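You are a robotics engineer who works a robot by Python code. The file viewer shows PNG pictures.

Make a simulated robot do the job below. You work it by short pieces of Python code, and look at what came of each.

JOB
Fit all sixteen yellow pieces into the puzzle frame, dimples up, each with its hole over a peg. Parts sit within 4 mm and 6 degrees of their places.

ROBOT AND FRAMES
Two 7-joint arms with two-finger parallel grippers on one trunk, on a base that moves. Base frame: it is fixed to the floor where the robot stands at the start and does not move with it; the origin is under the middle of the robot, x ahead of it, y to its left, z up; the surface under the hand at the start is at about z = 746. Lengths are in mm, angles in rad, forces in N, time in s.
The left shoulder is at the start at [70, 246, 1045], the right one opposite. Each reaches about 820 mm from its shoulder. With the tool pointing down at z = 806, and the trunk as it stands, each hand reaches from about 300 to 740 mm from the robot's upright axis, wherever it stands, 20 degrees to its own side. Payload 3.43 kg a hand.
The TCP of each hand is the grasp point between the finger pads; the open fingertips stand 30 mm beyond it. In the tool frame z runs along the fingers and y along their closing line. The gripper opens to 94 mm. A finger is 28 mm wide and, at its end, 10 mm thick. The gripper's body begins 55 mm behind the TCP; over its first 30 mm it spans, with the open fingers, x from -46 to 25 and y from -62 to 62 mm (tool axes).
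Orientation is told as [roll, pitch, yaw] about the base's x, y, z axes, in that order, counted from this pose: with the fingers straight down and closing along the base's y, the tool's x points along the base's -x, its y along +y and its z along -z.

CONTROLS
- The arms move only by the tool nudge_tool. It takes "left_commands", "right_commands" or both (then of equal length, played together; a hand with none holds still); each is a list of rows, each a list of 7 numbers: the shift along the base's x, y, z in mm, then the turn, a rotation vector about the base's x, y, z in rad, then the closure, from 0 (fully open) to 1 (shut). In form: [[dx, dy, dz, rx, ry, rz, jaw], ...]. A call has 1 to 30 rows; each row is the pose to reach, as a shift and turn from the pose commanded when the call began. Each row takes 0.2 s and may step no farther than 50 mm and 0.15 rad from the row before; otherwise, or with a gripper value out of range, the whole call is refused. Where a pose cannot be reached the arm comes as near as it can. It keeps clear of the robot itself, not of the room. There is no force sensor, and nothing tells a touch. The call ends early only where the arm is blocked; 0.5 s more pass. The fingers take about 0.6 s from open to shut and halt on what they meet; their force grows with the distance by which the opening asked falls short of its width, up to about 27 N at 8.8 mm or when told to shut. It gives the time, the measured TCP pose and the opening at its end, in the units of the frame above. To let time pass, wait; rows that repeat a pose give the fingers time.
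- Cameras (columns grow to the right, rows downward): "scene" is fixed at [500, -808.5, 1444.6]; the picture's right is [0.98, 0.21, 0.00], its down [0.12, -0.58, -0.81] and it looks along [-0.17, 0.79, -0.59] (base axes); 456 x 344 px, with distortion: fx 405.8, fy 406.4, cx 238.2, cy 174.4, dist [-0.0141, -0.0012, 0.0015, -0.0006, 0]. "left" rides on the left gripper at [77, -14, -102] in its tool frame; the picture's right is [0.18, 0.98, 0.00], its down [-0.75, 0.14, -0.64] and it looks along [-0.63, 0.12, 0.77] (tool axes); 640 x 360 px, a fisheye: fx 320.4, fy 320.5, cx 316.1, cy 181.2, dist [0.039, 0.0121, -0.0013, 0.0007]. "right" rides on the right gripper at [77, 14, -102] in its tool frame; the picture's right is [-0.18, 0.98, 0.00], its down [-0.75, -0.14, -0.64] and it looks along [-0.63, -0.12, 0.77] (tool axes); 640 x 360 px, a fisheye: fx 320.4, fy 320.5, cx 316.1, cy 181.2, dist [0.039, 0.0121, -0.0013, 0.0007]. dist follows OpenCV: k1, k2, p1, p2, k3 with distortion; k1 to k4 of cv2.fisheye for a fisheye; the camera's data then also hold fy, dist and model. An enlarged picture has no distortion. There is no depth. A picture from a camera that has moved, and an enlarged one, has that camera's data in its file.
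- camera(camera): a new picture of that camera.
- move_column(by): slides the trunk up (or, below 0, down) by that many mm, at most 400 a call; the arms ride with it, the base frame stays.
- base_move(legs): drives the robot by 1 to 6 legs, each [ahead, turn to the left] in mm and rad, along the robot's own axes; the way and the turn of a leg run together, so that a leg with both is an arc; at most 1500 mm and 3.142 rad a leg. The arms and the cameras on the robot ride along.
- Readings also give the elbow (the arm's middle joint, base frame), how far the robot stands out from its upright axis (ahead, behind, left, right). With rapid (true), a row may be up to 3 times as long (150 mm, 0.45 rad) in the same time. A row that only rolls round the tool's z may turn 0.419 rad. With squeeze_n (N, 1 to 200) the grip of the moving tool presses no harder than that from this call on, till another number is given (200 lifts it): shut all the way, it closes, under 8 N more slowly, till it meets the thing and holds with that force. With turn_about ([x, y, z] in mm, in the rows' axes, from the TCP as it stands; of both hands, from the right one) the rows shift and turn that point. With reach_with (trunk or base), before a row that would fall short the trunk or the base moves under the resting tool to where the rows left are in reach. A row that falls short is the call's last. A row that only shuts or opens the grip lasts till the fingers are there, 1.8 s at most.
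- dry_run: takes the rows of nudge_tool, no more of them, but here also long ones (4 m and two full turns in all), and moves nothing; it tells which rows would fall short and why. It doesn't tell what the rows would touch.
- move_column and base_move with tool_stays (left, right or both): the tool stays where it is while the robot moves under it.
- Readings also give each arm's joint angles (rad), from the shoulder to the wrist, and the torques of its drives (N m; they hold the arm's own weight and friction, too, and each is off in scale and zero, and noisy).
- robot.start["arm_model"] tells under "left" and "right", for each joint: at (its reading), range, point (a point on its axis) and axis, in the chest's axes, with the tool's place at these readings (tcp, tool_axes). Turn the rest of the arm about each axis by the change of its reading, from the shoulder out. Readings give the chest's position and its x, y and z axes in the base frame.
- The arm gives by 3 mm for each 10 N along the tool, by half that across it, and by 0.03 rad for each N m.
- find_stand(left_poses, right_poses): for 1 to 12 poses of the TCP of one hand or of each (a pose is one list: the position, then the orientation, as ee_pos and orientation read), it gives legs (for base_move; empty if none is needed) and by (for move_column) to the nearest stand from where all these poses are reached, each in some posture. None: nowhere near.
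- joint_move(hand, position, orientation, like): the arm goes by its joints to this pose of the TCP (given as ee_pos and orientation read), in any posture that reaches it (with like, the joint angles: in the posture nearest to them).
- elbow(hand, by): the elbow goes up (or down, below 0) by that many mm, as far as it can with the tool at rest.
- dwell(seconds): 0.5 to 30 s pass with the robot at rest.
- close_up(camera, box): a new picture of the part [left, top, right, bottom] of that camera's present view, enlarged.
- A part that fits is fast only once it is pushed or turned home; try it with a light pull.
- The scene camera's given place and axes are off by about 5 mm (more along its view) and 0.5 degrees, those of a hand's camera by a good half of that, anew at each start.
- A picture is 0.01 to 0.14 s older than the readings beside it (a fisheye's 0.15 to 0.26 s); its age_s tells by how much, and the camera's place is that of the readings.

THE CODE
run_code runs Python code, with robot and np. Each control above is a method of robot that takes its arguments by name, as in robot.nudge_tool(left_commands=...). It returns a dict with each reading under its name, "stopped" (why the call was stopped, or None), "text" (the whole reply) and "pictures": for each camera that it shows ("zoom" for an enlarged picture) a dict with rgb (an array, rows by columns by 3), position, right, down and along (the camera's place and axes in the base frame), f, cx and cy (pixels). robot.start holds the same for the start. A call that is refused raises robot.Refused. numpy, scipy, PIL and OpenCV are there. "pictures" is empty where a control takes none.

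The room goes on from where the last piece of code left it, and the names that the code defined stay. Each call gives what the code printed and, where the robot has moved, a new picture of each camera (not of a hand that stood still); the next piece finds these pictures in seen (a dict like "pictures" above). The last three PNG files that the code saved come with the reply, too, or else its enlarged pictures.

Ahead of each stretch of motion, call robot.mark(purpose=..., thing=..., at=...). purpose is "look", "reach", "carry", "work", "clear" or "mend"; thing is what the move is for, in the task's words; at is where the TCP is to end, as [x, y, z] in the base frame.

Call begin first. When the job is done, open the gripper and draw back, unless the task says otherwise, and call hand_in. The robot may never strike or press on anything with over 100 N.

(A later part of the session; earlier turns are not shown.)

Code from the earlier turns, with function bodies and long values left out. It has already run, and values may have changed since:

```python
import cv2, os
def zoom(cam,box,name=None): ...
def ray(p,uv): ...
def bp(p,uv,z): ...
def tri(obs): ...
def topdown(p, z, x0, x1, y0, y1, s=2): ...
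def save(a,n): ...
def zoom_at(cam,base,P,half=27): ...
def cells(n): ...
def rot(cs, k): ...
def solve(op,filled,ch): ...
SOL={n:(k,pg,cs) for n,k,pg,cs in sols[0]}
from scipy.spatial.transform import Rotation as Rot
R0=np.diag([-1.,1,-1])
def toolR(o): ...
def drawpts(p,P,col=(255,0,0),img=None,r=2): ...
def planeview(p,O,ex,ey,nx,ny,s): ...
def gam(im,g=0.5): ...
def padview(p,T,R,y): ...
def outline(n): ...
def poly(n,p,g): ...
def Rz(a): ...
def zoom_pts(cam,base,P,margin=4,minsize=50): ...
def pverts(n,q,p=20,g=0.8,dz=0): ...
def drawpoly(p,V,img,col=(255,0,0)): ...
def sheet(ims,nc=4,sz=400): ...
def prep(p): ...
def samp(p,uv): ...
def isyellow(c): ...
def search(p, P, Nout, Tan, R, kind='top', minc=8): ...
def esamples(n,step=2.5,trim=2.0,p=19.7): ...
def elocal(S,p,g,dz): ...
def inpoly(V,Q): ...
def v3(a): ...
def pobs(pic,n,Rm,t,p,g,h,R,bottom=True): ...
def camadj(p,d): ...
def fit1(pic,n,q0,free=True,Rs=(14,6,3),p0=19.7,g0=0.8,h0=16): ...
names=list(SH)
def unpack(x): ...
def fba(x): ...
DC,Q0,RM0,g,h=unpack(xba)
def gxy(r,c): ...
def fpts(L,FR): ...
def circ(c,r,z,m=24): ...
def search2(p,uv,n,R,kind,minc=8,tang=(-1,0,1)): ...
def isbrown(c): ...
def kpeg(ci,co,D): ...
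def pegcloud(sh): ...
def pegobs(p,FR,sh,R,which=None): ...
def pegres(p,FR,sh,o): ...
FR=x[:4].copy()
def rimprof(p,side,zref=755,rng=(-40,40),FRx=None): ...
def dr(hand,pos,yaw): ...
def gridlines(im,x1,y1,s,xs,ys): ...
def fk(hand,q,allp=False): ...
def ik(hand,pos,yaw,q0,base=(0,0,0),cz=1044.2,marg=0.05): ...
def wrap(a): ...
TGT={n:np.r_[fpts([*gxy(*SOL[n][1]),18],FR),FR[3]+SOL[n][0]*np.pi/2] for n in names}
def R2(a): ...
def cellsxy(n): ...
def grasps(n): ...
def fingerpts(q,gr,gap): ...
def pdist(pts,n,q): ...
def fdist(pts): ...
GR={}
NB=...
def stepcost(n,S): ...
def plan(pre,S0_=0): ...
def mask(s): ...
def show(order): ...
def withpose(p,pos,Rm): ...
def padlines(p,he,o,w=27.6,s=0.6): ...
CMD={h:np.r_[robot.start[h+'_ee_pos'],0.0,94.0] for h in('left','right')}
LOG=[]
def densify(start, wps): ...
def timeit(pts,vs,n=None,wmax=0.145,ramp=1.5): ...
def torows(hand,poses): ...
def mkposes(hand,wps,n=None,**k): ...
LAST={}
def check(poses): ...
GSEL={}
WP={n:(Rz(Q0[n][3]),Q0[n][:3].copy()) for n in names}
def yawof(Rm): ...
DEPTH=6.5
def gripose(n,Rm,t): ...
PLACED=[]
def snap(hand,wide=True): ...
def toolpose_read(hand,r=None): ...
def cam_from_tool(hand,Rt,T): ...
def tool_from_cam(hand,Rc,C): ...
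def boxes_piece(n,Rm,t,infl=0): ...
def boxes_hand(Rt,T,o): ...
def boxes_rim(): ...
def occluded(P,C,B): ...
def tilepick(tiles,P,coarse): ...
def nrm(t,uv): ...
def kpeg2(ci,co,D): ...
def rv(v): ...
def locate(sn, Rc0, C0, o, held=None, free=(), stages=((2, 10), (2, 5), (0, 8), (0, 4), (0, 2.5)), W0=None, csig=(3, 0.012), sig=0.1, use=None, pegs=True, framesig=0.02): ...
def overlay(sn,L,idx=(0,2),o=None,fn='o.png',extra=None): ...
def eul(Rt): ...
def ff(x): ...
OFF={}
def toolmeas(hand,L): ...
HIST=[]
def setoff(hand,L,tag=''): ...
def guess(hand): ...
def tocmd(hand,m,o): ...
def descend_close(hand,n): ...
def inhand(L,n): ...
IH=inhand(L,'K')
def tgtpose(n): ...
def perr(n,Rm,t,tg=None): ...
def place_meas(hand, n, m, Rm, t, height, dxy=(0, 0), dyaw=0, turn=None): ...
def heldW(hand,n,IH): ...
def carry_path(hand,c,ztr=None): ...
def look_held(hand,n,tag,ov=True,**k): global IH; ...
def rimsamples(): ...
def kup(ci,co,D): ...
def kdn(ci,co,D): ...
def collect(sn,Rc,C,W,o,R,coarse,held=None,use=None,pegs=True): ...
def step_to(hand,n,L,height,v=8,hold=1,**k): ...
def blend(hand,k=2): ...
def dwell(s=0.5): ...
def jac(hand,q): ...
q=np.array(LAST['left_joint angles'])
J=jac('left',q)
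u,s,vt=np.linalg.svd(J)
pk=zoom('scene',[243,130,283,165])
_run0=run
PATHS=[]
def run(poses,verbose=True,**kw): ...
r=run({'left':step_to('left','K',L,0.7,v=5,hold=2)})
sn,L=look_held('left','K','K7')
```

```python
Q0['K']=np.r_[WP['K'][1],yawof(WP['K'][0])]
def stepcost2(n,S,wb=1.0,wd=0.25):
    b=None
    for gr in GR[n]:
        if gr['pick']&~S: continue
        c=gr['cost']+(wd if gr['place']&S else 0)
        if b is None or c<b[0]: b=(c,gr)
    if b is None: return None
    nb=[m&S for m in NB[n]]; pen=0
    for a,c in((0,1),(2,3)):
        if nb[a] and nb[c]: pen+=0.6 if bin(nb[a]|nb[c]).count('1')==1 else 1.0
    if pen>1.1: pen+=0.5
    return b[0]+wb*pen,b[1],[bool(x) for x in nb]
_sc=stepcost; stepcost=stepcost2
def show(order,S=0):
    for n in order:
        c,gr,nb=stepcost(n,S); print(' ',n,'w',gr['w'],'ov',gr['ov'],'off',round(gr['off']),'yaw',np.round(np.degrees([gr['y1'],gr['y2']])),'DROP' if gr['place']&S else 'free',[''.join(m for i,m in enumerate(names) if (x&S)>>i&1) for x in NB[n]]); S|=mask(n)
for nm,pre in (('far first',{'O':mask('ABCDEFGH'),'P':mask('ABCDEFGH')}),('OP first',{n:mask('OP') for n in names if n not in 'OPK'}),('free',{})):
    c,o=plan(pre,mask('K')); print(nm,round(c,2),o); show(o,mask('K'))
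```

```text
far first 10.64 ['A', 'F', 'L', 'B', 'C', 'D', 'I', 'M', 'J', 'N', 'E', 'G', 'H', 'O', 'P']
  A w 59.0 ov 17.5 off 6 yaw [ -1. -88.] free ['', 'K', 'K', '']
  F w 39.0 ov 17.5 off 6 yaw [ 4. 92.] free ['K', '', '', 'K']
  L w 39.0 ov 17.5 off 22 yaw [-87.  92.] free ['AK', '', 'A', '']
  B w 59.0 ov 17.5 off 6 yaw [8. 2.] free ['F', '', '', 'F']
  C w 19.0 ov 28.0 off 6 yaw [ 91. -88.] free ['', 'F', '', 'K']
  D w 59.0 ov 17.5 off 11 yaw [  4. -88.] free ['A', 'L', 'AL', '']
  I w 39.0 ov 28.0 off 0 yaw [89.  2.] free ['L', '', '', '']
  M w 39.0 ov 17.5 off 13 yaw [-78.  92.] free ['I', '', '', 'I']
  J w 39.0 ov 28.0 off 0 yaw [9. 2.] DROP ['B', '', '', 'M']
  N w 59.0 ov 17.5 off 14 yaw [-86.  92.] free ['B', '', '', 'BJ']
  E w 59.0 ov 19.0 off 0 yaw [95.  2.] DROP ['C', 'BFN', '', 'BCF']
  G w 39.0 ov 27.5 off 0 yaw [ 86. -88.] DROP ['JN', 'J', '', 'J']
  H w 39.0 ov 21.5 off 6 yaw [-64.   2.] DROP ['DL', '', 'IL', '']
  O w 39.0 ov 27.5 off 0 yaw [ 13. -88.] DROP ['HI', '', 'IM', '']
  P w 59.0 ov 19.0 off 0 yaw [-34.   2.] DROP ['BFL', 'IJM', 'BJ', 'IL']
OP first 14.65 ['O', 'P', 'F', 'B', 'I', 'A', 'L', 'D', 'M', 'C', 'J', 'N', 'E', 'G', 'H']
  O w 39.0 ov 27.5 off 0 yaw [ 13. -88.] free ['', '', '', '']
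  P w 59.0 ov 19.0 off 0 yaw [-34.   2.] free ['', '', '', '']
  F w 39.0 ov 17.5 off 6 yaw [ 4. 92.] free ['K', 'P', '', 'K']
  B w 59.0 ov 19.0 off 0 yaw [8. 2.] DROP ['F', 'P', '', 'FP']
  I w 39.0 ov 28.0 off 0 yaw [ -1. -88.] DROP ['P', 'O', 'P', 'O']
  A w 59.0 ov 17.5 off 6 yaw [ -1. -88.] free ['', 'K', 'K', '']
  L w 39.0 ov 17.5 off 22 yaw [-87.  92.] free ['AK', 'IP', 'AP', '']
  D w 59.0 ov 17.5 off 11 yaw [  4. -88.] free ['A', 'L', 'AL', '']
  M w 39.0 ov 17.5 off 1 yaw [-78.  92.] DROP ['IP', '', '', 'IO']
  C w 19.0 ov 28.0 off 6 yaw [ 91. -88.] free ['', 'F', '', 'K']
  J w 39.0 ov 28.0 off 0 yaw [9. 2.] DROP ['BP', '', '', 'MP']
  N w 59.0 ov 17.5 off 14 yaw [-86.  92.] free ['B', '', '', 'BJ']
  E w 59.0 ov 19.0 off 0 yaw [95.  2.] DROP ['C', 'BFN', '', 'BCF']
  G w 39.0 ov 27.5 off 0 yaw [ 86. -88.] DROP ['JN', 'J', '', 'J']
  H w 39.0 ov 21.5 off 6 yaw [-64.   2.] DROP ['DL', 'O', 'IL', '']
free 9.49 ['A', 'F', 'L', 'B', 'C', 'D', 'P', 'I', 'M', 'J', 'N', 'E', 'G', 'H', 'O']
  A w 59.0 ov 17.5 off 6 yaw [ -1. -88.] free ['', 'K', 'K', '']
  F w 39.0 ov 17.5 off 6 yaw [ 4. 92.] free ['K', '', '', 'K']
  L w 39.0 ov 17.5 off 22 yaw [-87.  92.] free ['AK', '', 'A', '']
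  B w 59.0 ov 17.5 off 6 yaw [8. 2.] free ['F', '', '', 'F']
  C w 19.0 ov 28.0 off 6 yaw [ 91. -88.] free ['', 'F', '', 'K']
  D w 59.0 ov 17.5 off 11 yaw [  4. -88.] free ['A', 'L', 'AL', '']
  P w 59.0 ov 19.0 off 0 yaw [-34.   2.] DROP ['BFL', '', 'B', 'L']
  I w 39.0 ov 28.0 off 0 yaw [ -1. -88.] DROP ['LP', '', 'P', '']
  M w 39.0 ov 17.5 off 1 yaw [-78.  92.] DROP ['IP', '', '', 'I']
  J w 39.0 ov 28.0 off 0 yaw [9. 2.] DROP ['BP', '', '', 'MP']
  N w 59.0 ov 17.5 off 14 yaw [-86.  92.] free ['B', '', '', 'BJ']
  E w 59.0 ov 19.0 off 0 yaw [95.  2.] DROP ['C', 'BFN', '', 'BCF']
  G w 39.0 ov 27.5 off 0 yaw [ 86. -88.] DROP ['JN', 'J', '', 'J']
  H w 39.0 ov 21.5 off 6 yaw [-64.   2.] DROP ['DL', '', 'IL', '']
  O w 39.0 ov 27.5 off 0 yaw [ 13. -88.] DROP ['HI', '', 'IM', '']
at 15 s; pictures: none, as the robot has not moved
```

```python
ORDER=['K','A','F','L','B','C','D','I','M','J','N','E','G','H','O','P']
S=mask('K')
for n in ORDER[1:]:
    if n!='O':
        GSEL[n]=stepcost2(n,S)[1]; GSEL[n]['drop']=bool(GSEL[n]['place']&S)
    S|=mask(n)
NAME={'A':'yellow T piece with the hole in its stem','B':'yellow F piece with the hole in its arm','C':'yellow straight piece','D':'yellow small T piece with the hole in its arm','E':'yellow T piece with the hole in its arm','F':'yellow small T piece with the hole in its stem','G':'yellow P piece by the frame','H':'yellow P piece by the board','I':'yellow square piece','J':'yellow U piece','K':'yellow S piece','L':'yellow F piece at the table corner','M':'yellow corner piece','N':'yellow P piece with the hole in its tail','O':'yellow P piece on the cables','P':'yellow cross piece'}
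def fl(v): return [round(float(a),1) for a in v[:3]]
def settle_map(n,L):
    Rm,t=L['W'][n]; cb=np.r_[cellsxy(n).mean(0),-18]; c=Rm@cb+t; R1=Rz(yawof(Rm)); t1=c-R1@cb; t1[2]=FR[2]+18
    WP[n]=(R1,t1)
    if n not in PLACED: PLACED.append(n)
OFFL=np.array([2.2,-0.9,-2.1,-0.002])
def release(hand,n,L):
    robot.mark(purpose='clear',thing=NAME[n],at=fl(CMD[hand]+[0,0,25,0,0]))
    o=CMD[hand].copy(); o[4]=GSEL[n]['w']+5.5; settle_map(n,L)
    return o
def goto_pick(hand,n,pre=None,ztr=None):
    g=gripose(n,*WP[n]); OFF[hand]=OFFL.copy() if hand=='left' else OFF[hand]
    c=tocmd(hand,g,GSEL[n]['w']+9); c[2]+=19
    a=CMD[hand].copy() if pre is None else pre
    ztr=max(a[2]+24,820) if ztr is None else ztr
    up=a.copy(); up[2]=ztr; ov=c.copy(); ov[2]=ztr
    p=timeit(*densify(a,[(up,18,14),(ov,45,12),(c,14,0)]))
    p=np.vstack(([pre] if pre is not None else [])+[p,c,c])
    t=check({hand:p})
    if not t.startswith('every'): print(t); raise RuntimeError('reach')
    if pre is not None: run({hand:p[:1]},verbose=False); p=p[1:]
    robot.mark(purpose='reach',thing=NAME[n],at=fl(g))
    return run({hand:p})
def look_pick(hand,n,ov=True):
    sn=snap(hand); L=locate(sn,*guess(hand),CMD[hand][4],free=[n]); print(L['st']); setoff(hand,L,n+'pick')
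    d=L['W'][n][1]-WP[n][1]; print(' piece moved',np.round(d,2),'%.2f'%np.degrees(wrap(yawof(L['W'][n][0])-yawof(WP[n][0]))))
    ok=n in L['st'] and L['st'][n][0]>0.6*L['st'][n][1] and L['st'][n][0]>25
    if ok: WP[n]=L['W'][n]
    else: print(' PIECE NOT LOCKED')
    if ov: overlay(sn,L,o=CMD[hand][4])
    return sn,L,ok
o=release('left','K',L)
r=goto_pick('left','A',o)
sn,L,ok=look_pick('left','A')
```

```text
STOPPED stopped in row 1 (left hand): the arm was blocked; the commanded pose is now the measured one t: 15.9
left_ee_pos: [340.7, 238.0, 790.5]
left_orientation: [-0.007, 0.005, 0.03]
left_grip_width: 44.4
left_joint angles: [2.698, -0.182, -0.016, 2.416, 0.668, -0.386, -0.353]
left_joint torques: [10.37, 1.8, -0.88, -4.52, 0.05, -0.03, 0.2]
left_elbow: [218.9, 194.3, 1289.7]
right_ee_pos: [450.4, -304.7, 845.8]
right_orientation: [0.001, 0.002, -1.349]
right_grip_width: 70.9
right_joint angles: [2.232, 1.154, 0.792, 2.014, 1.272, 1.576, -1.522]
right_joint torques: [11.84, -4.76, 8.6, -1.68, 0.08, -0.05, -0.04]
right_elbow: [192.2, -502.7, 1114.7]
left joints allow a turn about the tool's z of: [4.363, -0.698]
trunk travel left (down, up): [-625.0, 215.0]
robot x, y, heading: [1.1, -2.3, -0.0]
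stands out: [504.0, 272.0, 310.0, 579.0]
chest position: [-1.1, 0.2, 1044.6]
chest axes: [[1.0, -0.0003, -0.0001], [0.0003, 1.0, 0.0], [0.0001, 0.0, 1.0]]
stopped in row 1 (left hand): the arm was blocked; the commanded pose is now the measured one
Traceback (most recent call last):
  File "code42", line 41, in <module>
    r=goto_pick('left','A',o)
  File "code42", line 29, in goto_pick
    if pre is not None: run({hand:p[:1]},verbose=False); p=p[1:]
                        ~~~^^^^^^^^^^^^^^^^^^^^^^^^^^^^
  File "code40", line 6, in run
    r=_run0(poses,verbose,**kw)
  File "code21", line 41, in run
    if r['stopped']: print('STOPPED',r['stopped'],r['text']); raise RuntimeError('stopped')
                                                              ^^^^^^^^^^^^^^^^^^^^^^^^^^^^^
RuntimeError: stopped
at 16 s; pictures: scene, left
```

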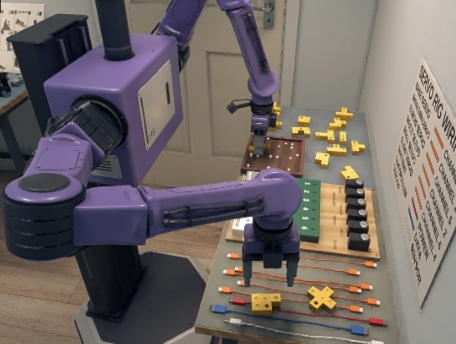

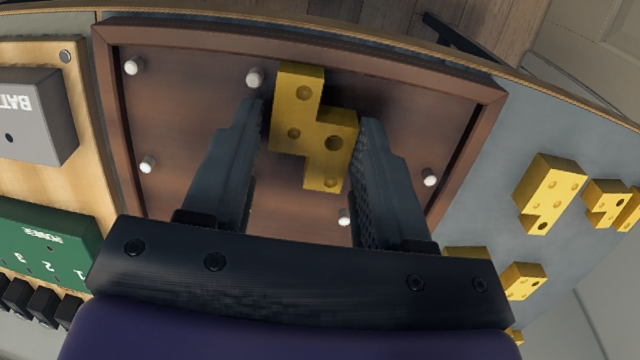

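```python
CMD['left']=np.r_[LAST['left_ee_pos'],LAST['left_orientation'][2],44.5]
OFF['left']=np.array([2.4,0.5,-2.1,0])
sn=snap('left'); L=locate(sn,*guess('left'),44.4,free={'K':np.array([2,2,1,.02,.02,.03])},framesig=1.0); print(L['st']); setoff('left',L,'K8')
print('K err',np.round(perr('K',*L['W']['K']),3),np.round(np.degrees(L['W']['K'][0][:2,2]),2),'frame',np.round(L['X']['frame'],4))
overlay(sn,L,o=44.4)
pk=zoom('scene',[243,130,283,165]); save(cv2.resize(pk['rgb'],None,fx=2,fy=2,interpolation=cv2.INTER_CUBIC),'a.png')
```

```text
{'K': (59, 59, 0.04), 'M': (17, 17, 0.09), 'N': (103, 105, 0.1), 'frame': (110, 204, 0.14)}
 K8 tool [344.76 238.66 788.06] yaw 1.60 tilt [-0.004   0.0042] | meas-cmd [ 4.06  0.66 -2.44] -0.0020 | meas-read [ 4.06  0.66 -2.44] -0.0020
K err [-0.172  0.068  0.067 -0.008] [-0.   -0.14] frame [-0.1767 -0.0227 -0.1504  0.0015  0.     -0.0009]
at 16 s; pictures: o.png, a.png
```

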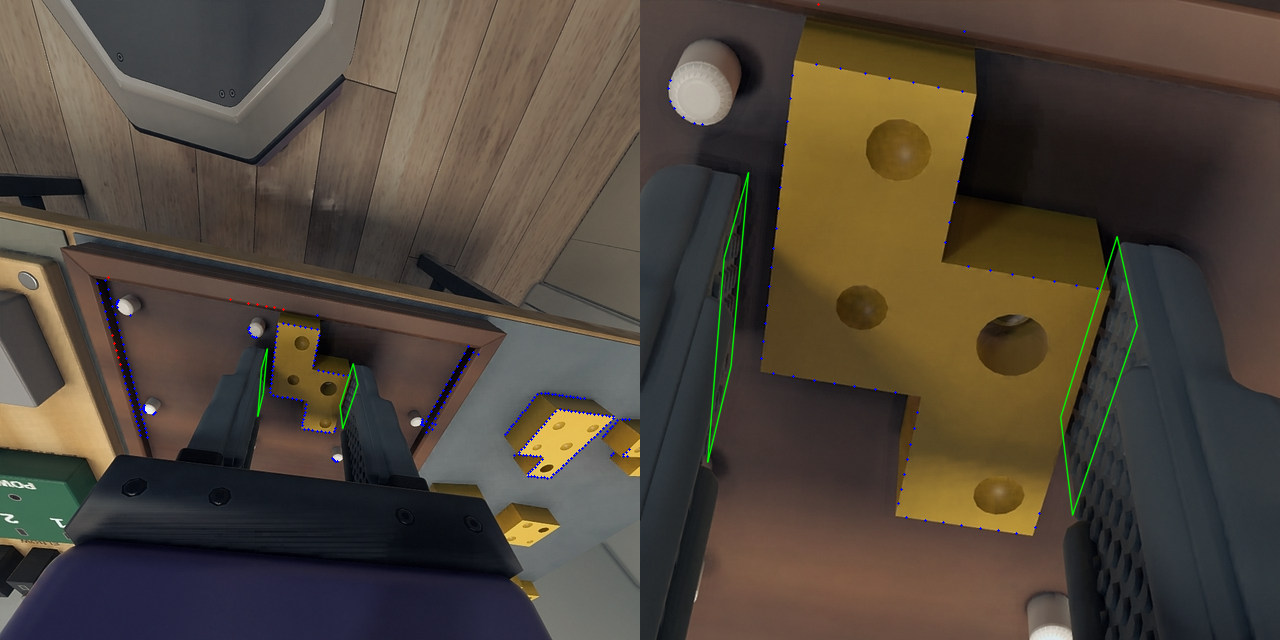

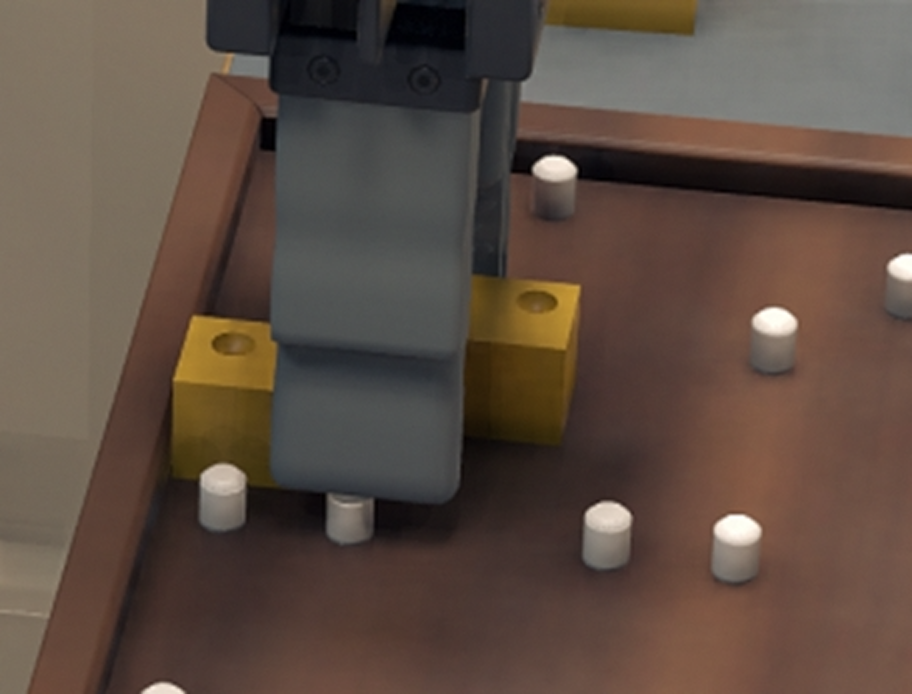

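```python
settle_map('K',L)
TILT={'left':np.array([-0.006,0.004,0]),'right':np.zeros(3)}
def torows(hand,poses):
    c=CMD[hand]; Rc=rv(TILT[hand])@Rz(c[3]); rows=[]; N=len(poses)
    for i,p in enumerate(poses):
        if np.any(TILT[hand]):
            w=Rot.from_matrix(rv(TILT[hand]*max(0,1-(i+1)/min(N,4)))@Rz(p[3])@Rc.T).as_rotvec()
        else: w=np.array([0,0,p[3]-c[3]])
        rows.append([*map(float,p[:3]-c[:3]),*map(float,w),float(np.clip(1-p[4]/94.0,0,1))])
    return rows
def run(poses,verbose=True,**kw):
    N=len(next(iter(poses.values())))
    st={h:(CMD[h].copy(),np.array(LAST[h+'_joint angles'])) for h in poses}
    for i in range(0,N,30):
        r=robot.nudge_tool(**{h+'_commands':torows(h,p[i:i+30]) for h,p in poses.items()},**kw)
        for h,p in poses.items(): CMD[h]=p[i:i+30][-1].copy(); TILT[h]=np.zeros(3)
        LAST.clear();LAST.update(r)
        LOG.append(dict(cmd={h:CMD[h].copy() for h in CMD},r={k:v for k,v in r.items() if k!='pictures'}))
        if r['stopped']:
            for h in poses:
                o=r[h+'_orientation']; CMD[h][:3]=r[h+'_ee_pos']; CMD[h][3]=CMD[h][3]+wrap(o[2]-CMD[h][3]); TILT[h]=Rz(o[2])@np.array([o[0],o[1],0])
            print('STOPPED',r['text']); raise RuntimeError('stopped')
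    for h,p in poses.items():
        PATHS.append(dict(hand=h,start=st[h][0],q0=st[h][1],poses=p.copy(),q1=np.array(r[h+'_joint angles']),nh=len(HIST)))
        if verbose: print(h,N,'rows t',r['t'],'cmd',np.round(CMD[h],2),'read',r[h+'_ee_pos'],r[h+'_orientation'],r[h+'_grip_width'],'q',r[h+'_joint angles'],'cz',r['chest position'][2])
    return r
OFFL=np.array([3.0,0.3,-2.2,0.0])
r=goto_pick('left','A')
sn,L,ok=look_pick('left','A')
```

```text
left 16 rows t 19.1 cmd [594.33 562.6  799.56  -0.01  68.  ] read [595.7, 563.8, 799.8] [0.004, 0.002, -0.01] 67.7 q [1.803, 0.466, -0.323, 0.567, 0.639, -1.45, -0.19] cz 1044.3
{'A': (108, 110, 0.09), 'B': (112, 119, 0.07), 'C': (71, 71, 0.06), 'D': (26, 26, 0.02), 'E': (28, 32, 0.05)}
 Apick tool [598.44 562.98 797.51] yaw -0.62 tilt [0.0055 0.0024] | meas-cmd [ 4.11  0.38 -2.05] -0.0004 | meas-read [ 2.74 -0.82 -2.29] -0.0008
 piece moved [ 0.03  0.01 -0.  ] 0.01
at 19 s; pictures: scene, left, o.png
```

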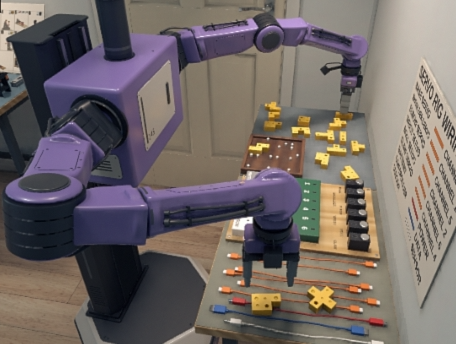

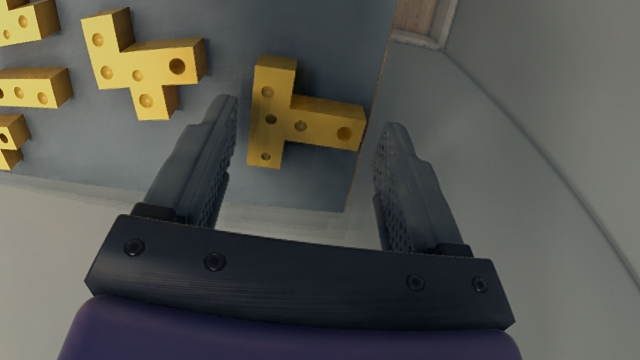

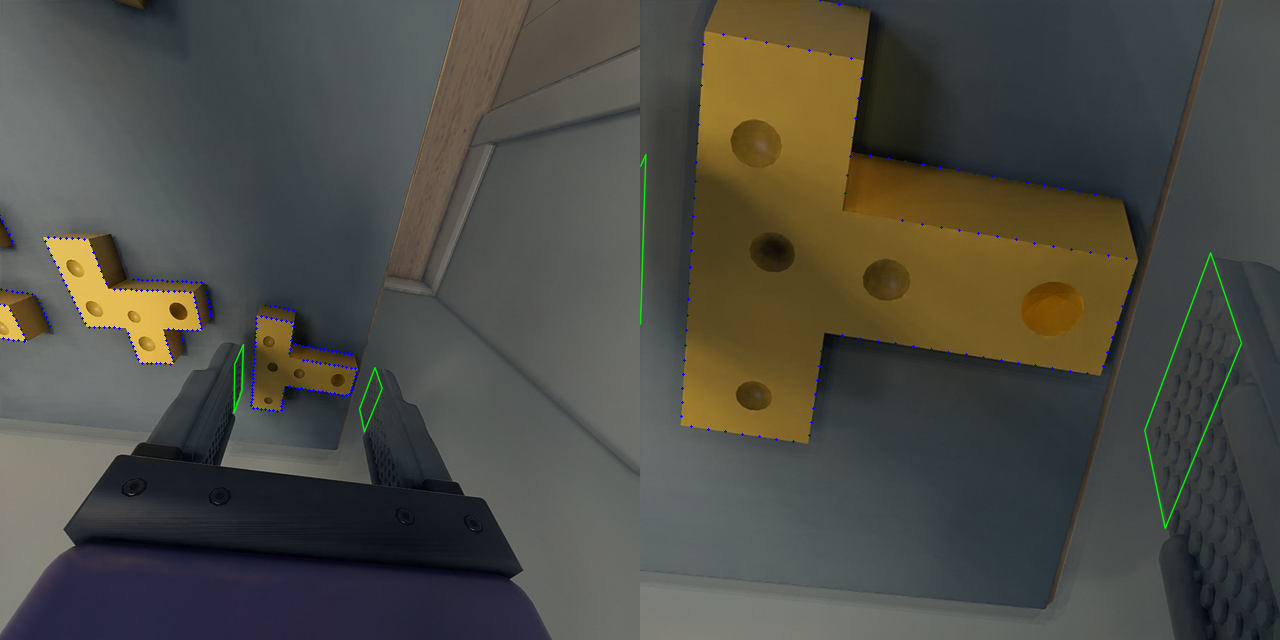

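```python
def polypts(n,Rm,t,step=1.0):
    V=poly(n,20,1.0); P=[]
    for a,b in zip(V,np.roll(V,-1,0)):
        k=int(np.linalg.norm(b-a)/step); P+=[a+(b-a)*i/k for i in range(k)]
    return np.array(P)@Rm[:2,:2].T+t[:2]
def sdist(pts,m,W=None):
    Rm,t=(WP if W is None else W)[m]; Lq=(pts-t[:2])@Rm[:2,:2]; C=cellsxy(m)
    ctr=[c for c in C]; hs=[(9.5,9.5)]*len(C)
    for i,a in enumerate(C):
        for b in C[i+1:]:
            if abs(np.abs(a-b).sum()-20)<1: ctr.append((a+b)/2); hs.append(9.5+np.abs(a-b)/2)
    d=np.abs(Lq[:,None]-np.array(ctr)[None])-np.array(hs)[None]
    return (np.linalg.norm(np.maximum(d,0),axis=2)+np.minimum(d.max(2),0)).min(1)
def clearance(n,dxy,dyaw=0,others=None,detail=False):
    Rg,tg=tgtpose(n); cb=np.r_[cellsxy(n).mean(0),0]; R1=Rz(dyaw)@Rg; t1=Rg@cb+tg+np.r_[dxy,0]-R1@cb
    pts=polypts(n,R1,t1); o=[m for m in (PLACED if others is None else others) if m!=n]
    d={m:sdist(pts,m).min() for m in o}
    if detail: return {m:round(v,2) for m,v in d.items() if v<5}
    return min(d.values()) if d else 99
def freedir(n,mag=4.5):
    best=None; out=[]
    for a in np.arange(0,360,15):
        u=R2(FR[3]+np.radians(a))@[1,0]; c=min(clearance(n,u*mag),clearance(n,u*mag*2)); out.append((min(c,4.3)+0.01*abs(np.sin(2*np.radians(a))),a,u))
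    out.sort(key=lambda z:-z[0]); return out[0]
def bias(n,mag=0.55):
    c=np.mean([gxy(*rc) for rc in SOL[n][2]],0)-gxy(3,4)
    return R2(FR[3])@c/np.linalg.norm(c)*mag if n!='P' else np.zeros(2)
def nominal_IH(n):
    gr=GSEL[n]; Rr=R0@Rz(-gr['k']*np.pi/2); return Rr,np.array([0,0,30-DEPTH])-Rr@np.r_[gr['c'],0]
def grasp_carry(hand,n,u=None,mag=4.5,h=14.0,turn=None):
    global IH
    p1=descend_close(hand,n); run({hand:p1},verbose=False)
    w=LAST[hand+'_grip_width']; print(' grip',w,'of',GSEL[n]['w'])
    if abs(w-GSEL[n]['w'])>2.5: raise RuntimeError('grip width')
    IH=nominal_IH(n); m=CMD[hand][:4]+OFF[hand]; W=heldW(hand,n,IH)
    if turn is None: turn=GSEL[n]['y2']-GSEL[n]['y1']
    if u is None: c_,a_,u=freedir(n,mag); print(' free side',a_,'clearance %.1f'%c_)
    b=bias(n); mt=place_meas(hand,n,m,*W[n],h,dxy=b+u*mag,turn=turn)
    OFF[hand]=OFFP[hand].copy(); c=tocmd(hand,mt,CMD[hand][4])
    a=CMD[hand].copy(); ztr=max(c[2]+(32-h),c[2]+12); up=a.copy(); up[2]=ztr
    ov=c.copy(); ov[:2]+=u*mag*1.6; ov[2]=ztr
    p=np.vstack([mkposes(hand,[(up,20,20),(ov,45,6),(c,10,0)]),c,c])
    t=check({hand:p})
    if not t.startswith('every'): print(t); raise RuntimeError('reach')
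    robot.mark(purpose='carry',thing=NAME[n],at=fl(mt[:3]-np.r_[u*mag,h]))
    return run({hand:p})
OFFP={'left':np.array([3.0,0.3,-2.2,0.0])}
r=grasp_carry('left','A')
sn,L=look_held('left','A','A1'); print(bias('A'),clearance('A',bias('A'),detail=True))
```

```text
grip 58.4 of 59.0
 free side 135 clearance 3.9
left 18 rows t 24.6 cmd [335.11 279.15 806.2   -1.53  49.  ] read [336.1, 278.0, 808.0] [0.001, 0.002, -1.534] 58.4 q [2.779, 0.08, -0.108, 2.445, -0.023, -0.379, -1.457] cz 1044.4
{'A': (71, 83, 0.04), 'E': (24, 24, 0.04), 'F': (48, 53, 0.11), 'G': (105, 107, 0.08), 'J': (96, 96, 0.09), 'K': (41, 41, 0.15), 'N': (42, 57, 0.1), 'frame': (156, 208, 0.28)}
 A1 tool [339.62 280.78 804.5 ] yaw -88.03 tilt [0.0027 0.0016] | meas-cmd [ 4.52  1.63 -1.7 ] -0.0023 | meas-read [ 3.52  2.78 -3.5 ] -0.0024
 in hand: grip centre (tool) [ 0.17 -0.08 23.02] depth 6.98 rot [0.14 0.05 0.08]
 piece error xy [-2.3   4.94] height 14.97 yaw -0.21 deg tilt [-0.02 -0.14] sd [0.05 0.06 0.08]
[-0.48399034  0.26125341] {'K': 0.97}
at 25 s; pictures: scene, left, o.png
```

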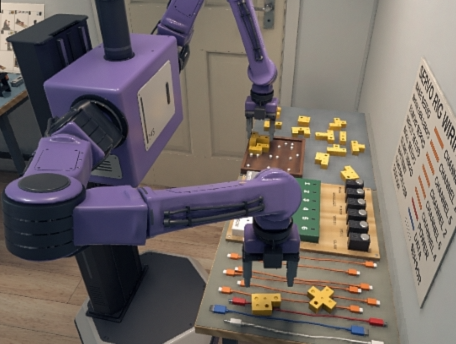

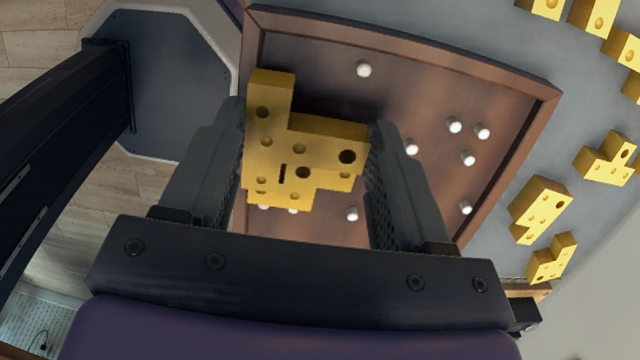

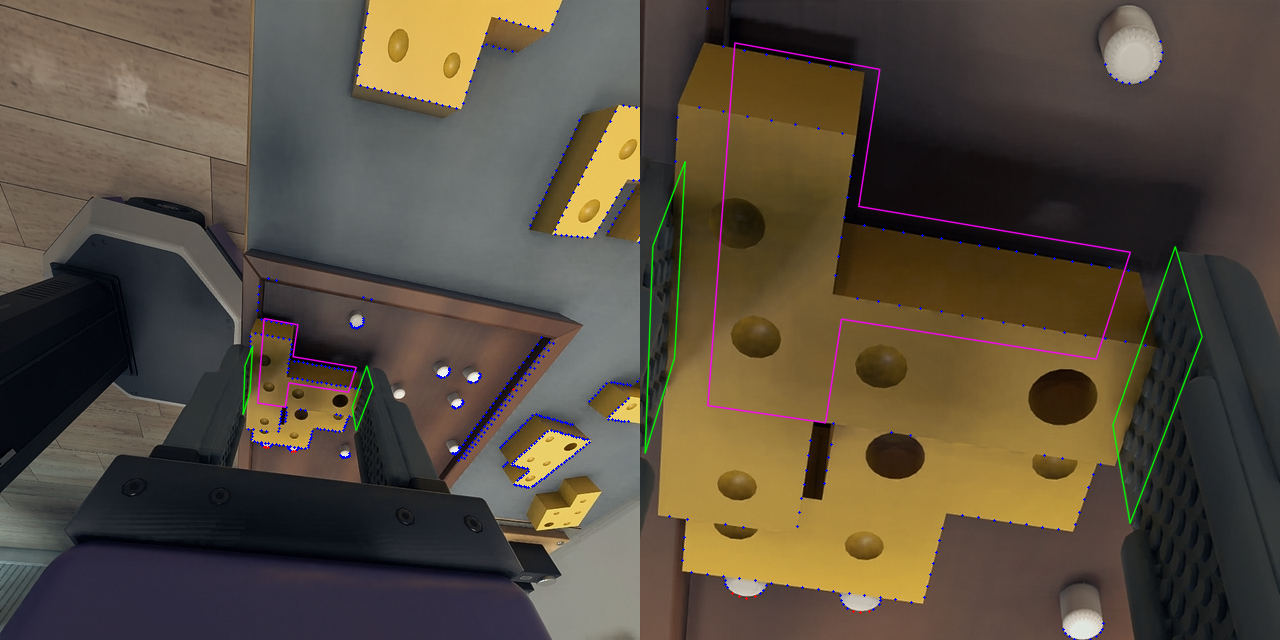

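```python
r=run({'left':step_to('left','A',L,10.8,v=4,hold=2,dxy=bias('A'))})
sn,L=look_held('left','A','A2')
```

```text
step [ 1.796 -4.649 -4.166  0.004]
left 5 rows t 25.7 cmd [336.9  274.5  802.03  -1.53  49.  ] read [338.6, 275.8, 803.5] [0.001, 0.002, -1.534] 58.4 q [2.758, 0.075, -0.094, 2.436, -0.021, -0.363, -1.45] cz 1044.4
{'A': (77, 83, 0.05), 'E': (15, 15, 0.04), 'F': (44, 49, 0.07), 'G': (105, 107, 0.09), 'J': (89, 89, 0.09), 'K': (36, 36, 0.14), 'N': (29, 44, 0.11), 'frame': (159, 213, 0.27)}
 A2 tool [341.97 276.4  800.2 ] yaw -87.95 tilt [0.0039 0.0014] | meas-cmd [ 5.07  1.9  -1.84] -0.0046 | meas-read [ 3.37  0.6  -3.3 ] -0.0010
 in hand: grip centre (tool) [ 0.16 -0.07 23.05] depth 6.95 rot [0.13 0.07 0.08]
 piece error xy [0.11 0.54] height 10.62 yaw -0.13 deg tilt [-0.09 -0.16] sd [0.05 0.06 0.08]
at 26 s; pictures: scene, left, o.png
```

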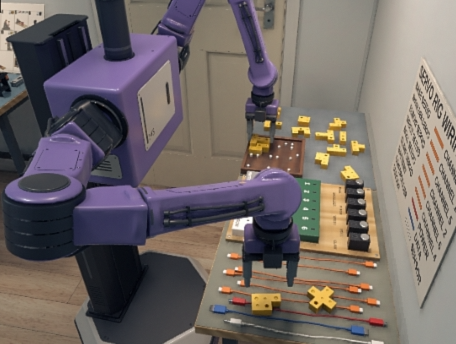

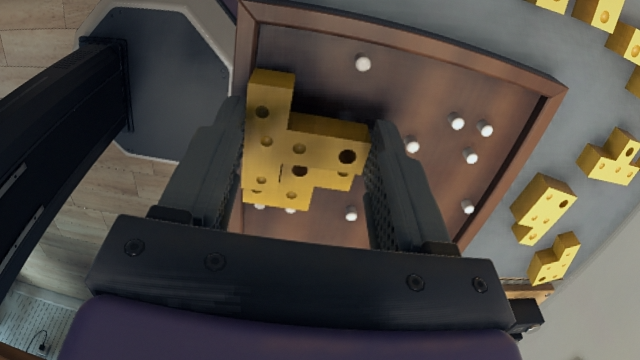

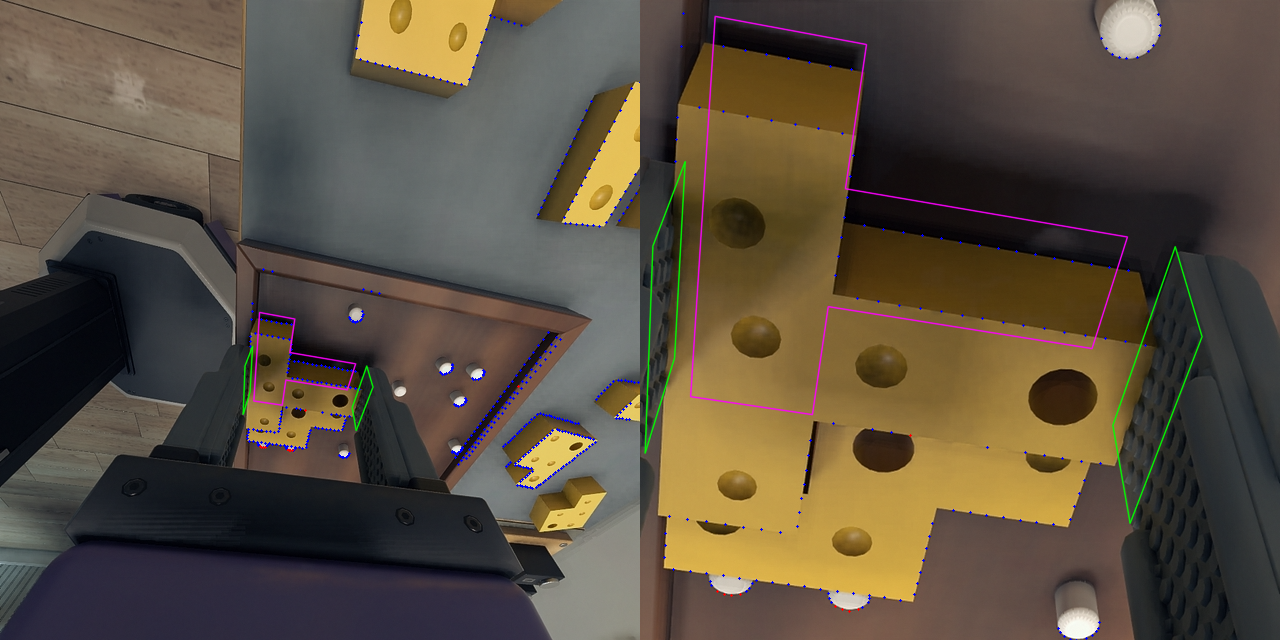

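```python
r=run({'left':step_to('left','A',L,0.4,v=5,hold=2,dxy=bias('A'))})
sn,L=look_held('left','A','A3')
```

```text
step [ -0.604  -0.265 -10.219   0.002]
left 5 rows t 26.8 cmd [336.3  274.23 791.82  -1.53  49.  ] read [338.0, 274.0, 792.6] [0.001, 0.0, -1.524] 58.4 q [2.716, 0.072, -0.089, 2.431, -0.028, -0.323, -1.45] cz 1044.4
{'A': (61, 83, 0.04), 'E': (4, 4, 0.08), 'F': (17, 22, 0.1), 'G': (94, 95, 0.16), 'J': (74, 74, 0.07), 'K': (46, 47, 0.14), 'N': (22, 37, 0.06), 'frame': (137, 186, 0.31)}
 A3 tool [341.34 275.31 789.8 ] yaw -87.49 tilt [0.0043 0.002 ] | meas-cmd [ 5.04  1.08 -2.01] 0.0010 | meas-read [ 3.34  1.31 -2.8 ] -0.0030
 in hand: grip centre (tool) [ 0.16 -0.07 23.08] depth 6.92 rot [-0.01  0.2   0.05]
 piece error xy [-0.42 -0.54] height 0.15 yaw 0.35 deg tilt [-0.25 -0.33] sd [0.05 0.06 0.09]
at 27 s; pictures: scene, left, o.png
```

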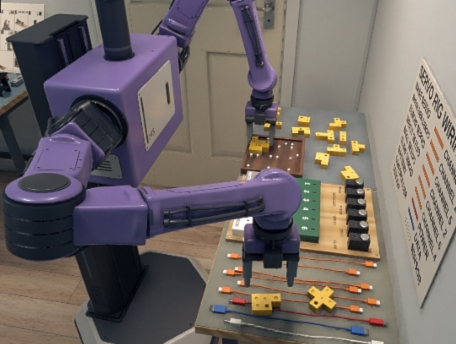

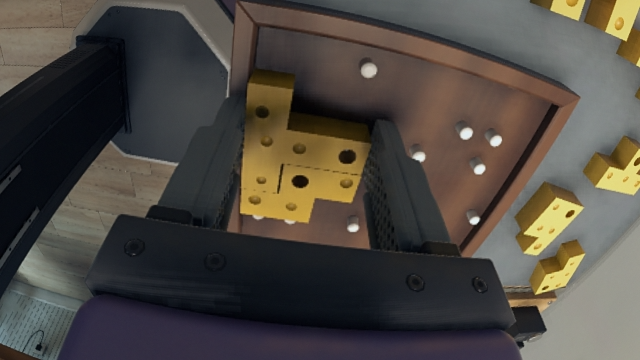

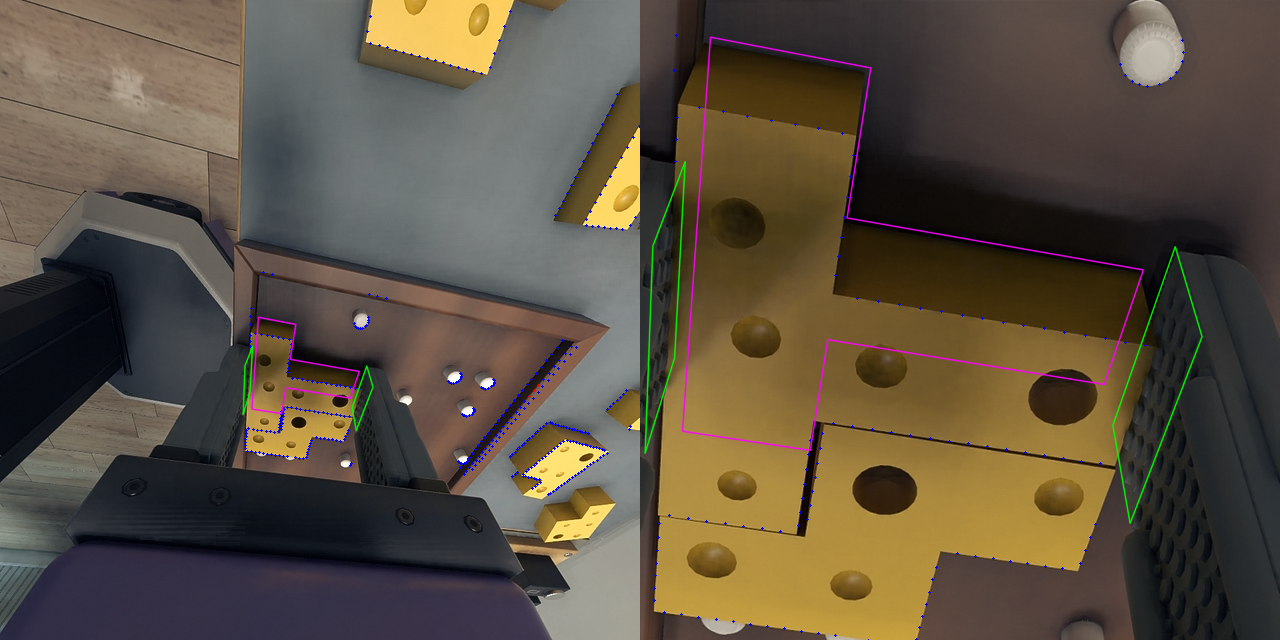

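```python
UNC={}
def look_held(hand,n,tag,ov=True,**k):
    global IH
    fr={m:np.array([UNC.get(m,.15)]*2+[.04,4e-4,4e-4,UNC.get(m,.15)/30]) for m in PLACED}
    sn=snap(hand); L=locate(sn,*guess(hand),GSEL[n]['w'],held=n,W0=heldW(hand,n,IH),free=fr,**k); print(L['st']); setoff(hand,L,tag)
    up={}
    for m in PLACED:
        if m in L['keys'] and L['st'][m][0]>=15 and L['st'][m][0]>0.5*L['st'][m][1]:
            sd=L['sd'][L['keys'].index(m)]; settle_map(m,L); UNC[m]=max(0.15,min(UNC.get(m,.15),2*sd[:2].max()))
            e=perr(m,*WP[m]); up[m]=(round(e[0],2),round(e[1],2),round(np.degrees(e[3]),2))
    print(' placed',up)
    IH=inhand(L,n); e=perr(n,*L['W'][n]); Rm=L['W'][n][0]
    print(' piece error xy',np.round(e[:2],2),'height %.2f yaw %.2f deg'%(e[2],np.degrees(e[3])),'tilt',np.round(np.degrees(Rm[:2,2]),2),'bias',np.round(bias(n),2),'gaps',clearance(n,e[:2],e[3],detail=True))
    if ov: overlay(sn,L,o=GSEL[n]['w'],extra=[pverts(n,TGT[n],20,1,-18)])
    return sn,L
def release(hand,n,L):
    robot.mark(purpose='clear',thing=NAME[n],at=fl(CMD[hand]+[0,0,25,0,0]))
    o=CMD[hand].copy(); o[4]=GSEL[n]['w']+5.5; settle_map(n,L); UNC[n]=0.6
    return o
OFFL=np.array([4.0,0.4,-2.1,0.0])
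o=release('left','A',L)
r=goto_pick('left','F',o)
sn,L,ok=look_pick('left','F')
```

```text
left 17 rows t 31.1 cmd [570.33 304.16 799.46   0.07  48.  ] read [572.6, 304.2, 800.3] [-0.003, 0.003, 0.07] 48.2 q [2.203, -0.124, -0.297, 1.44, 0.688, -0.986, -0.042] cz 1044.9
{'B': (116, 117, 0.06), 'C': (32, 32, 0.05), 'D': (49, 49, 0.12), 'E': (116, 116, 0.06), 'F': (86, 86, 0.1), 'G': (87, 103, 0.07), 'H': (110, 110, 0.06), 'I': (37, 37, 0.04), 'J': (95, 97, 0.06), 'frame': (13, 49, 0.19)}
 Fpick tool [575.03 304.57 797.29] yaw 3.90 tilt [-0.002  0.004] | meas-cmd [ 4.7   0.41 -2.17] -0.0003 | meas-read [ 2.43  0.37 -3.01] -0.0020
 piece moved [ 0.02  0.03 -0.  ] -0.02
at 31 s; pictures: scene, left, o.png
```

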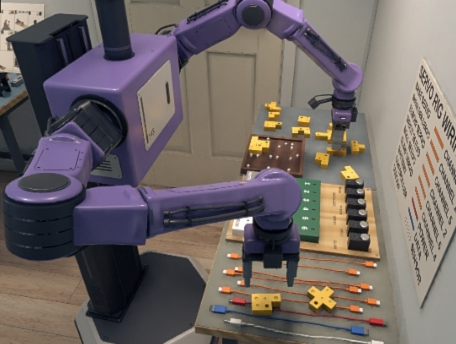

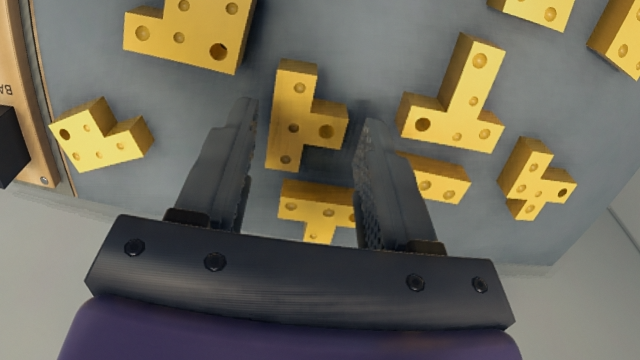

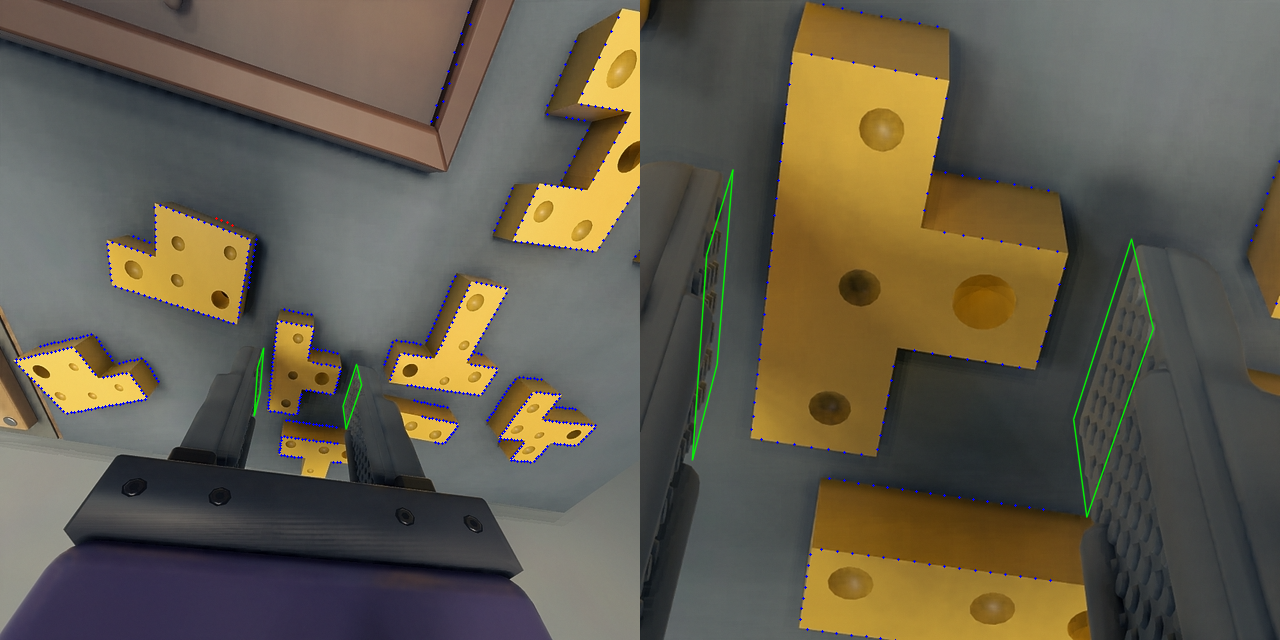

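```python
BASE={'left':np.array([5.0,0.5,-2.0,0.0])}; EX={'left':0.9,'right':0.0}
def offpred(hand,yaw): return BASE[hand]+EX[hand]*np.array([-np.cos(yaw),-np.sin(yaw),0,0])
def goto_pick(hand,n,pre=None,ztr=None):
    g=gripose(n,*WP[n]); OFF[hand]=offpred(hand,g[3])
    c=tocmd(hand,g,GSEL[n]['w']+9); c[2]+=19
    a=CMD[hand].copy() if pre is None else pre
    ztr=max(a[2]+24,820) if ztr is None else ztr
    up=a.copy(); up[2]=ztr; ov=c.copy(); ov[2]=ztr
    p=timeit(*densify(a,[(up,18,14),(ov,45,12),(c,14,0)]))
    p=np.vstack(([pre] if pre is not None else [])+[p,c,c])
    t=check({hand:p})
    if not t.startswith('every'): print(t); raise RuntimeError('reach')
    if pre is not None: run({hand:p[:1]},verbose=False); p=p[1:]
    robot.mark(purpose='reach',thing=NAME[n],at=fl(g))
    return run({hand:p})
def grasp(hand,n):
    global IH
    run({hand:descend_close(hand,n)},verbose=False)
    w=LAST[hand+'_grip_width']; print(' grip',w,'of',GSEL[n]['w'])
    if abs(w-GSEL[n]['w'])>2.5: raise RuntimeError('grip width')
    IH=nominal_IH(n)
def carry(hand,n,u=None,mag=4.5,h=14.0,turn=None):
    m=CMD[hand][:4]+OFF[hand]; W=heldW(hand,n,IH)
    if turn is None: turn=GSEL[n]['y2']-GSEL[n]['y1']
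    if u is None: c_,a_,u=freedir(n,mag); print(' free side',a_,'clearance %.1f'%c_); assert c_>2.5 or h>20
    b=bias(n); mt=place_meas(hand,n,m,*W[n],h,dxy=b+u*mag,turn=turn)
    OFF[hand]=offpred(hand,mt[3]); c=tocmd(hand,mt,CMD[hand][4])
    a=CMD[hand].copy(); ztr=max(c[2]+(32-h),c[2]+12); up=a.copy(); up[2]=ztr
    ov=c.copy(); ov[:2]+=u*mag*1.6; ov[2]=ztr
    p=np.vstack([mkposes(hand,[(up,20,20),(ov,45,6),(c,10,0)]),c,c])
    t=check({hand:p})
    if not t.startswith('every'): print(t); raise RuntimeError('reach')
    robot.mark(purpose='carry',thing=NAME[n],at=fl(mt[:3]-np.r_[u*mag,h]))
    return run({hand:p})
grasp('left','F'); r=carry('left','F')
sn,L=look_held('left','F','F1')
```

```text
grip 38.5 of 39.0
 free side 315 clearance 4.0
left 18 rows t 36.6 cmd [352.3  201.63 806.     1.61  29.  ] read [351.6, 201.6, 807.7] [0.002, 0.0, 1.61] 38.2 q [2.763, -0.195, 0.113, 2.381, 0.49, -0.445, 1.548] cz 1045.6
{'A': (26, 26, 0.07), 'F': (42, 58, 0.03), 'G': (95, 96, 0.05), 'K': (24, 24, 0.14), 'frame': (171, 257, 0.2)}
 F1 tool [355.42 201.35 804.72] yaw 92.09 tilt [0.0023 0.0004] | meas-cmd [ 3.13 -0.28 -1.28] -0.0003 | meas-read [ 3.82 -0.25 -2.98] -0.0028
 placed {'K': (-0.19, 0.18, -0.23), 'A': (-0.57, -0.1, 0.25)}
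 in hand: grip centre (tool) [-0.92 -0.09 22.97] depth 7.03 rot [ 0.04 -0.02  0.  ]
 piece error xy [ 0.88 -2.28] height 15.25 yaw -0.02 deg tilt [0.09 0.01] bias [-0.49 -0.24] gaps {'K': 2.0}
at 37 s; pictures: scene, left, o.png
```

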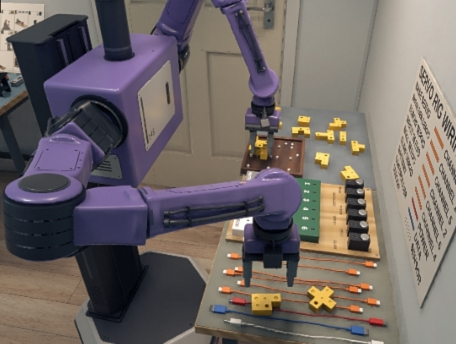

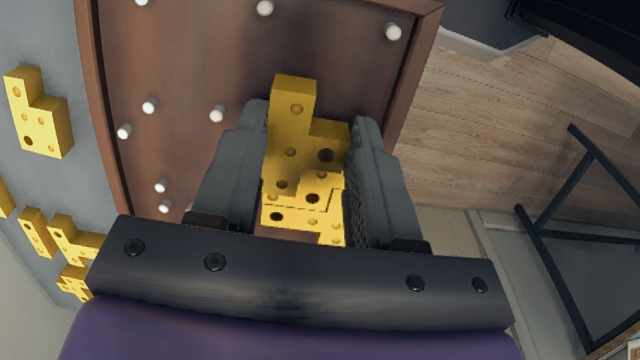

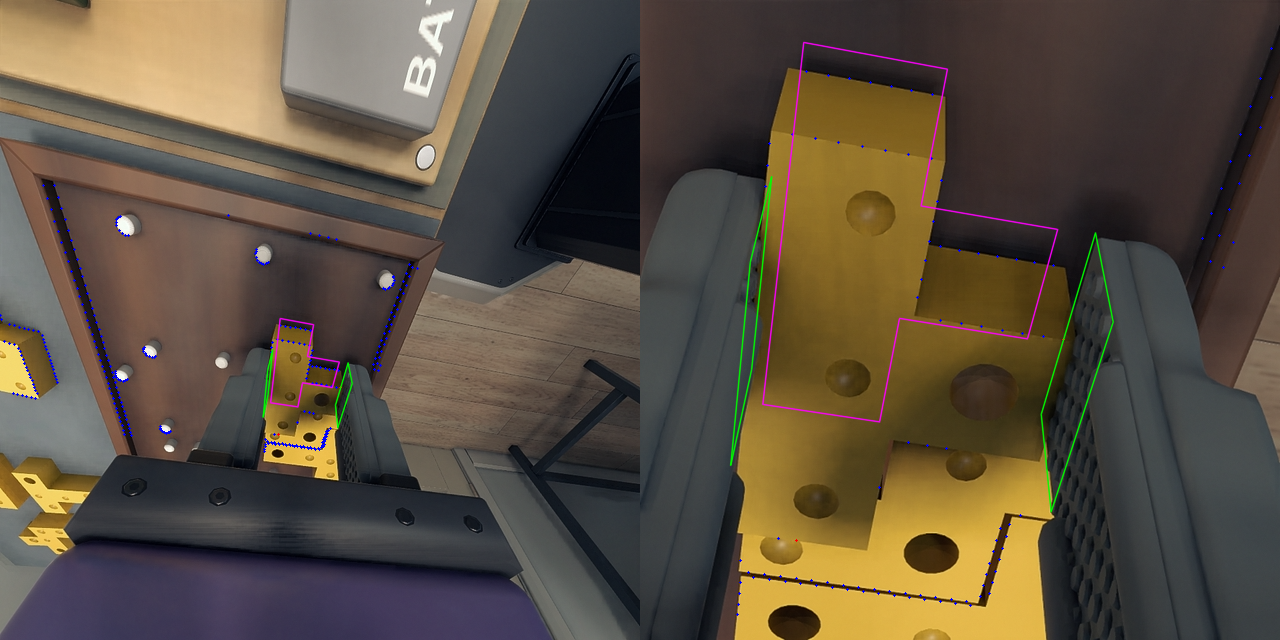

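```python
def insert(hand,n,L,hend=0.4,hmid=11.0,dxy=None,hold=2):
    m,_=toolmeas(hand,L); b=bias(n) if dxy is None else np.array(dxy)
    c1=tocmd(hand,place_meas(hand,n,m,*L['W'][n],hmid,dxy=b),CMD[hand][4]); c2=c1.copy(); c2[2]+=hend-hmid
    p=mkposes(hand,[(c1,2.6,1.0),(c2,4.5,0)],ramp=0.8)
    print(' insert',np.round(p[:,:3]-CMD[hand][:3],1).tolist())
    return run({hand:np.vstack([p]+[c2]*hold)})
r=insert('left','F',L)
sn,L=look_held('left','F','F2')
```

```text
insert [[-0.4, 0.6, -1.3], [-1.2, 1.7, -3.6], [-1.4, 2.0, -7.7], [-1.4, 2.0, -12.2], [-1.4, 2.0, -14.8]]
left 7 rows t 38.1 cmd [350.93 203.67 791.15   1.61  29.  ] read [351.9, 204.1, 791.8] [0.0, 0.002, 1.608] 38.2 q [2.702, -0.183, 0.105, 2.374, 0.48, -0.382, 1.515] cz 1045.6
{'A': (7, 7, 0.07), 'F': (58, 58, 0.04), 'G': (66, 68, 0.07), 'K': (14, 14, 0.15), 'frame': (152, 236, 0.2)}
 F2 tool [355.17 203.69 789.78] yaw 92.07 tilt [ 0.0017 -0.0008] | meas-cmd [ 4.24  0.03 -1.38] -0.0009 | meas-read [ 3.27 -0.41 -2.02] -0.0010
 placed {}
 in hand: grip centre (tool) [-0.94 -0.08 22.98] depth 7.02 rot [ 0.   -0.09 -0.03]
 piece error xy [0.62 0.15] height 0.31 yaw 0.00 deg tilt [ 0.1  -0.13] bias [-0.49 -0.24] gaps {'K': 0.94}
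at 38 s; pictures: scene, left, o.png
```

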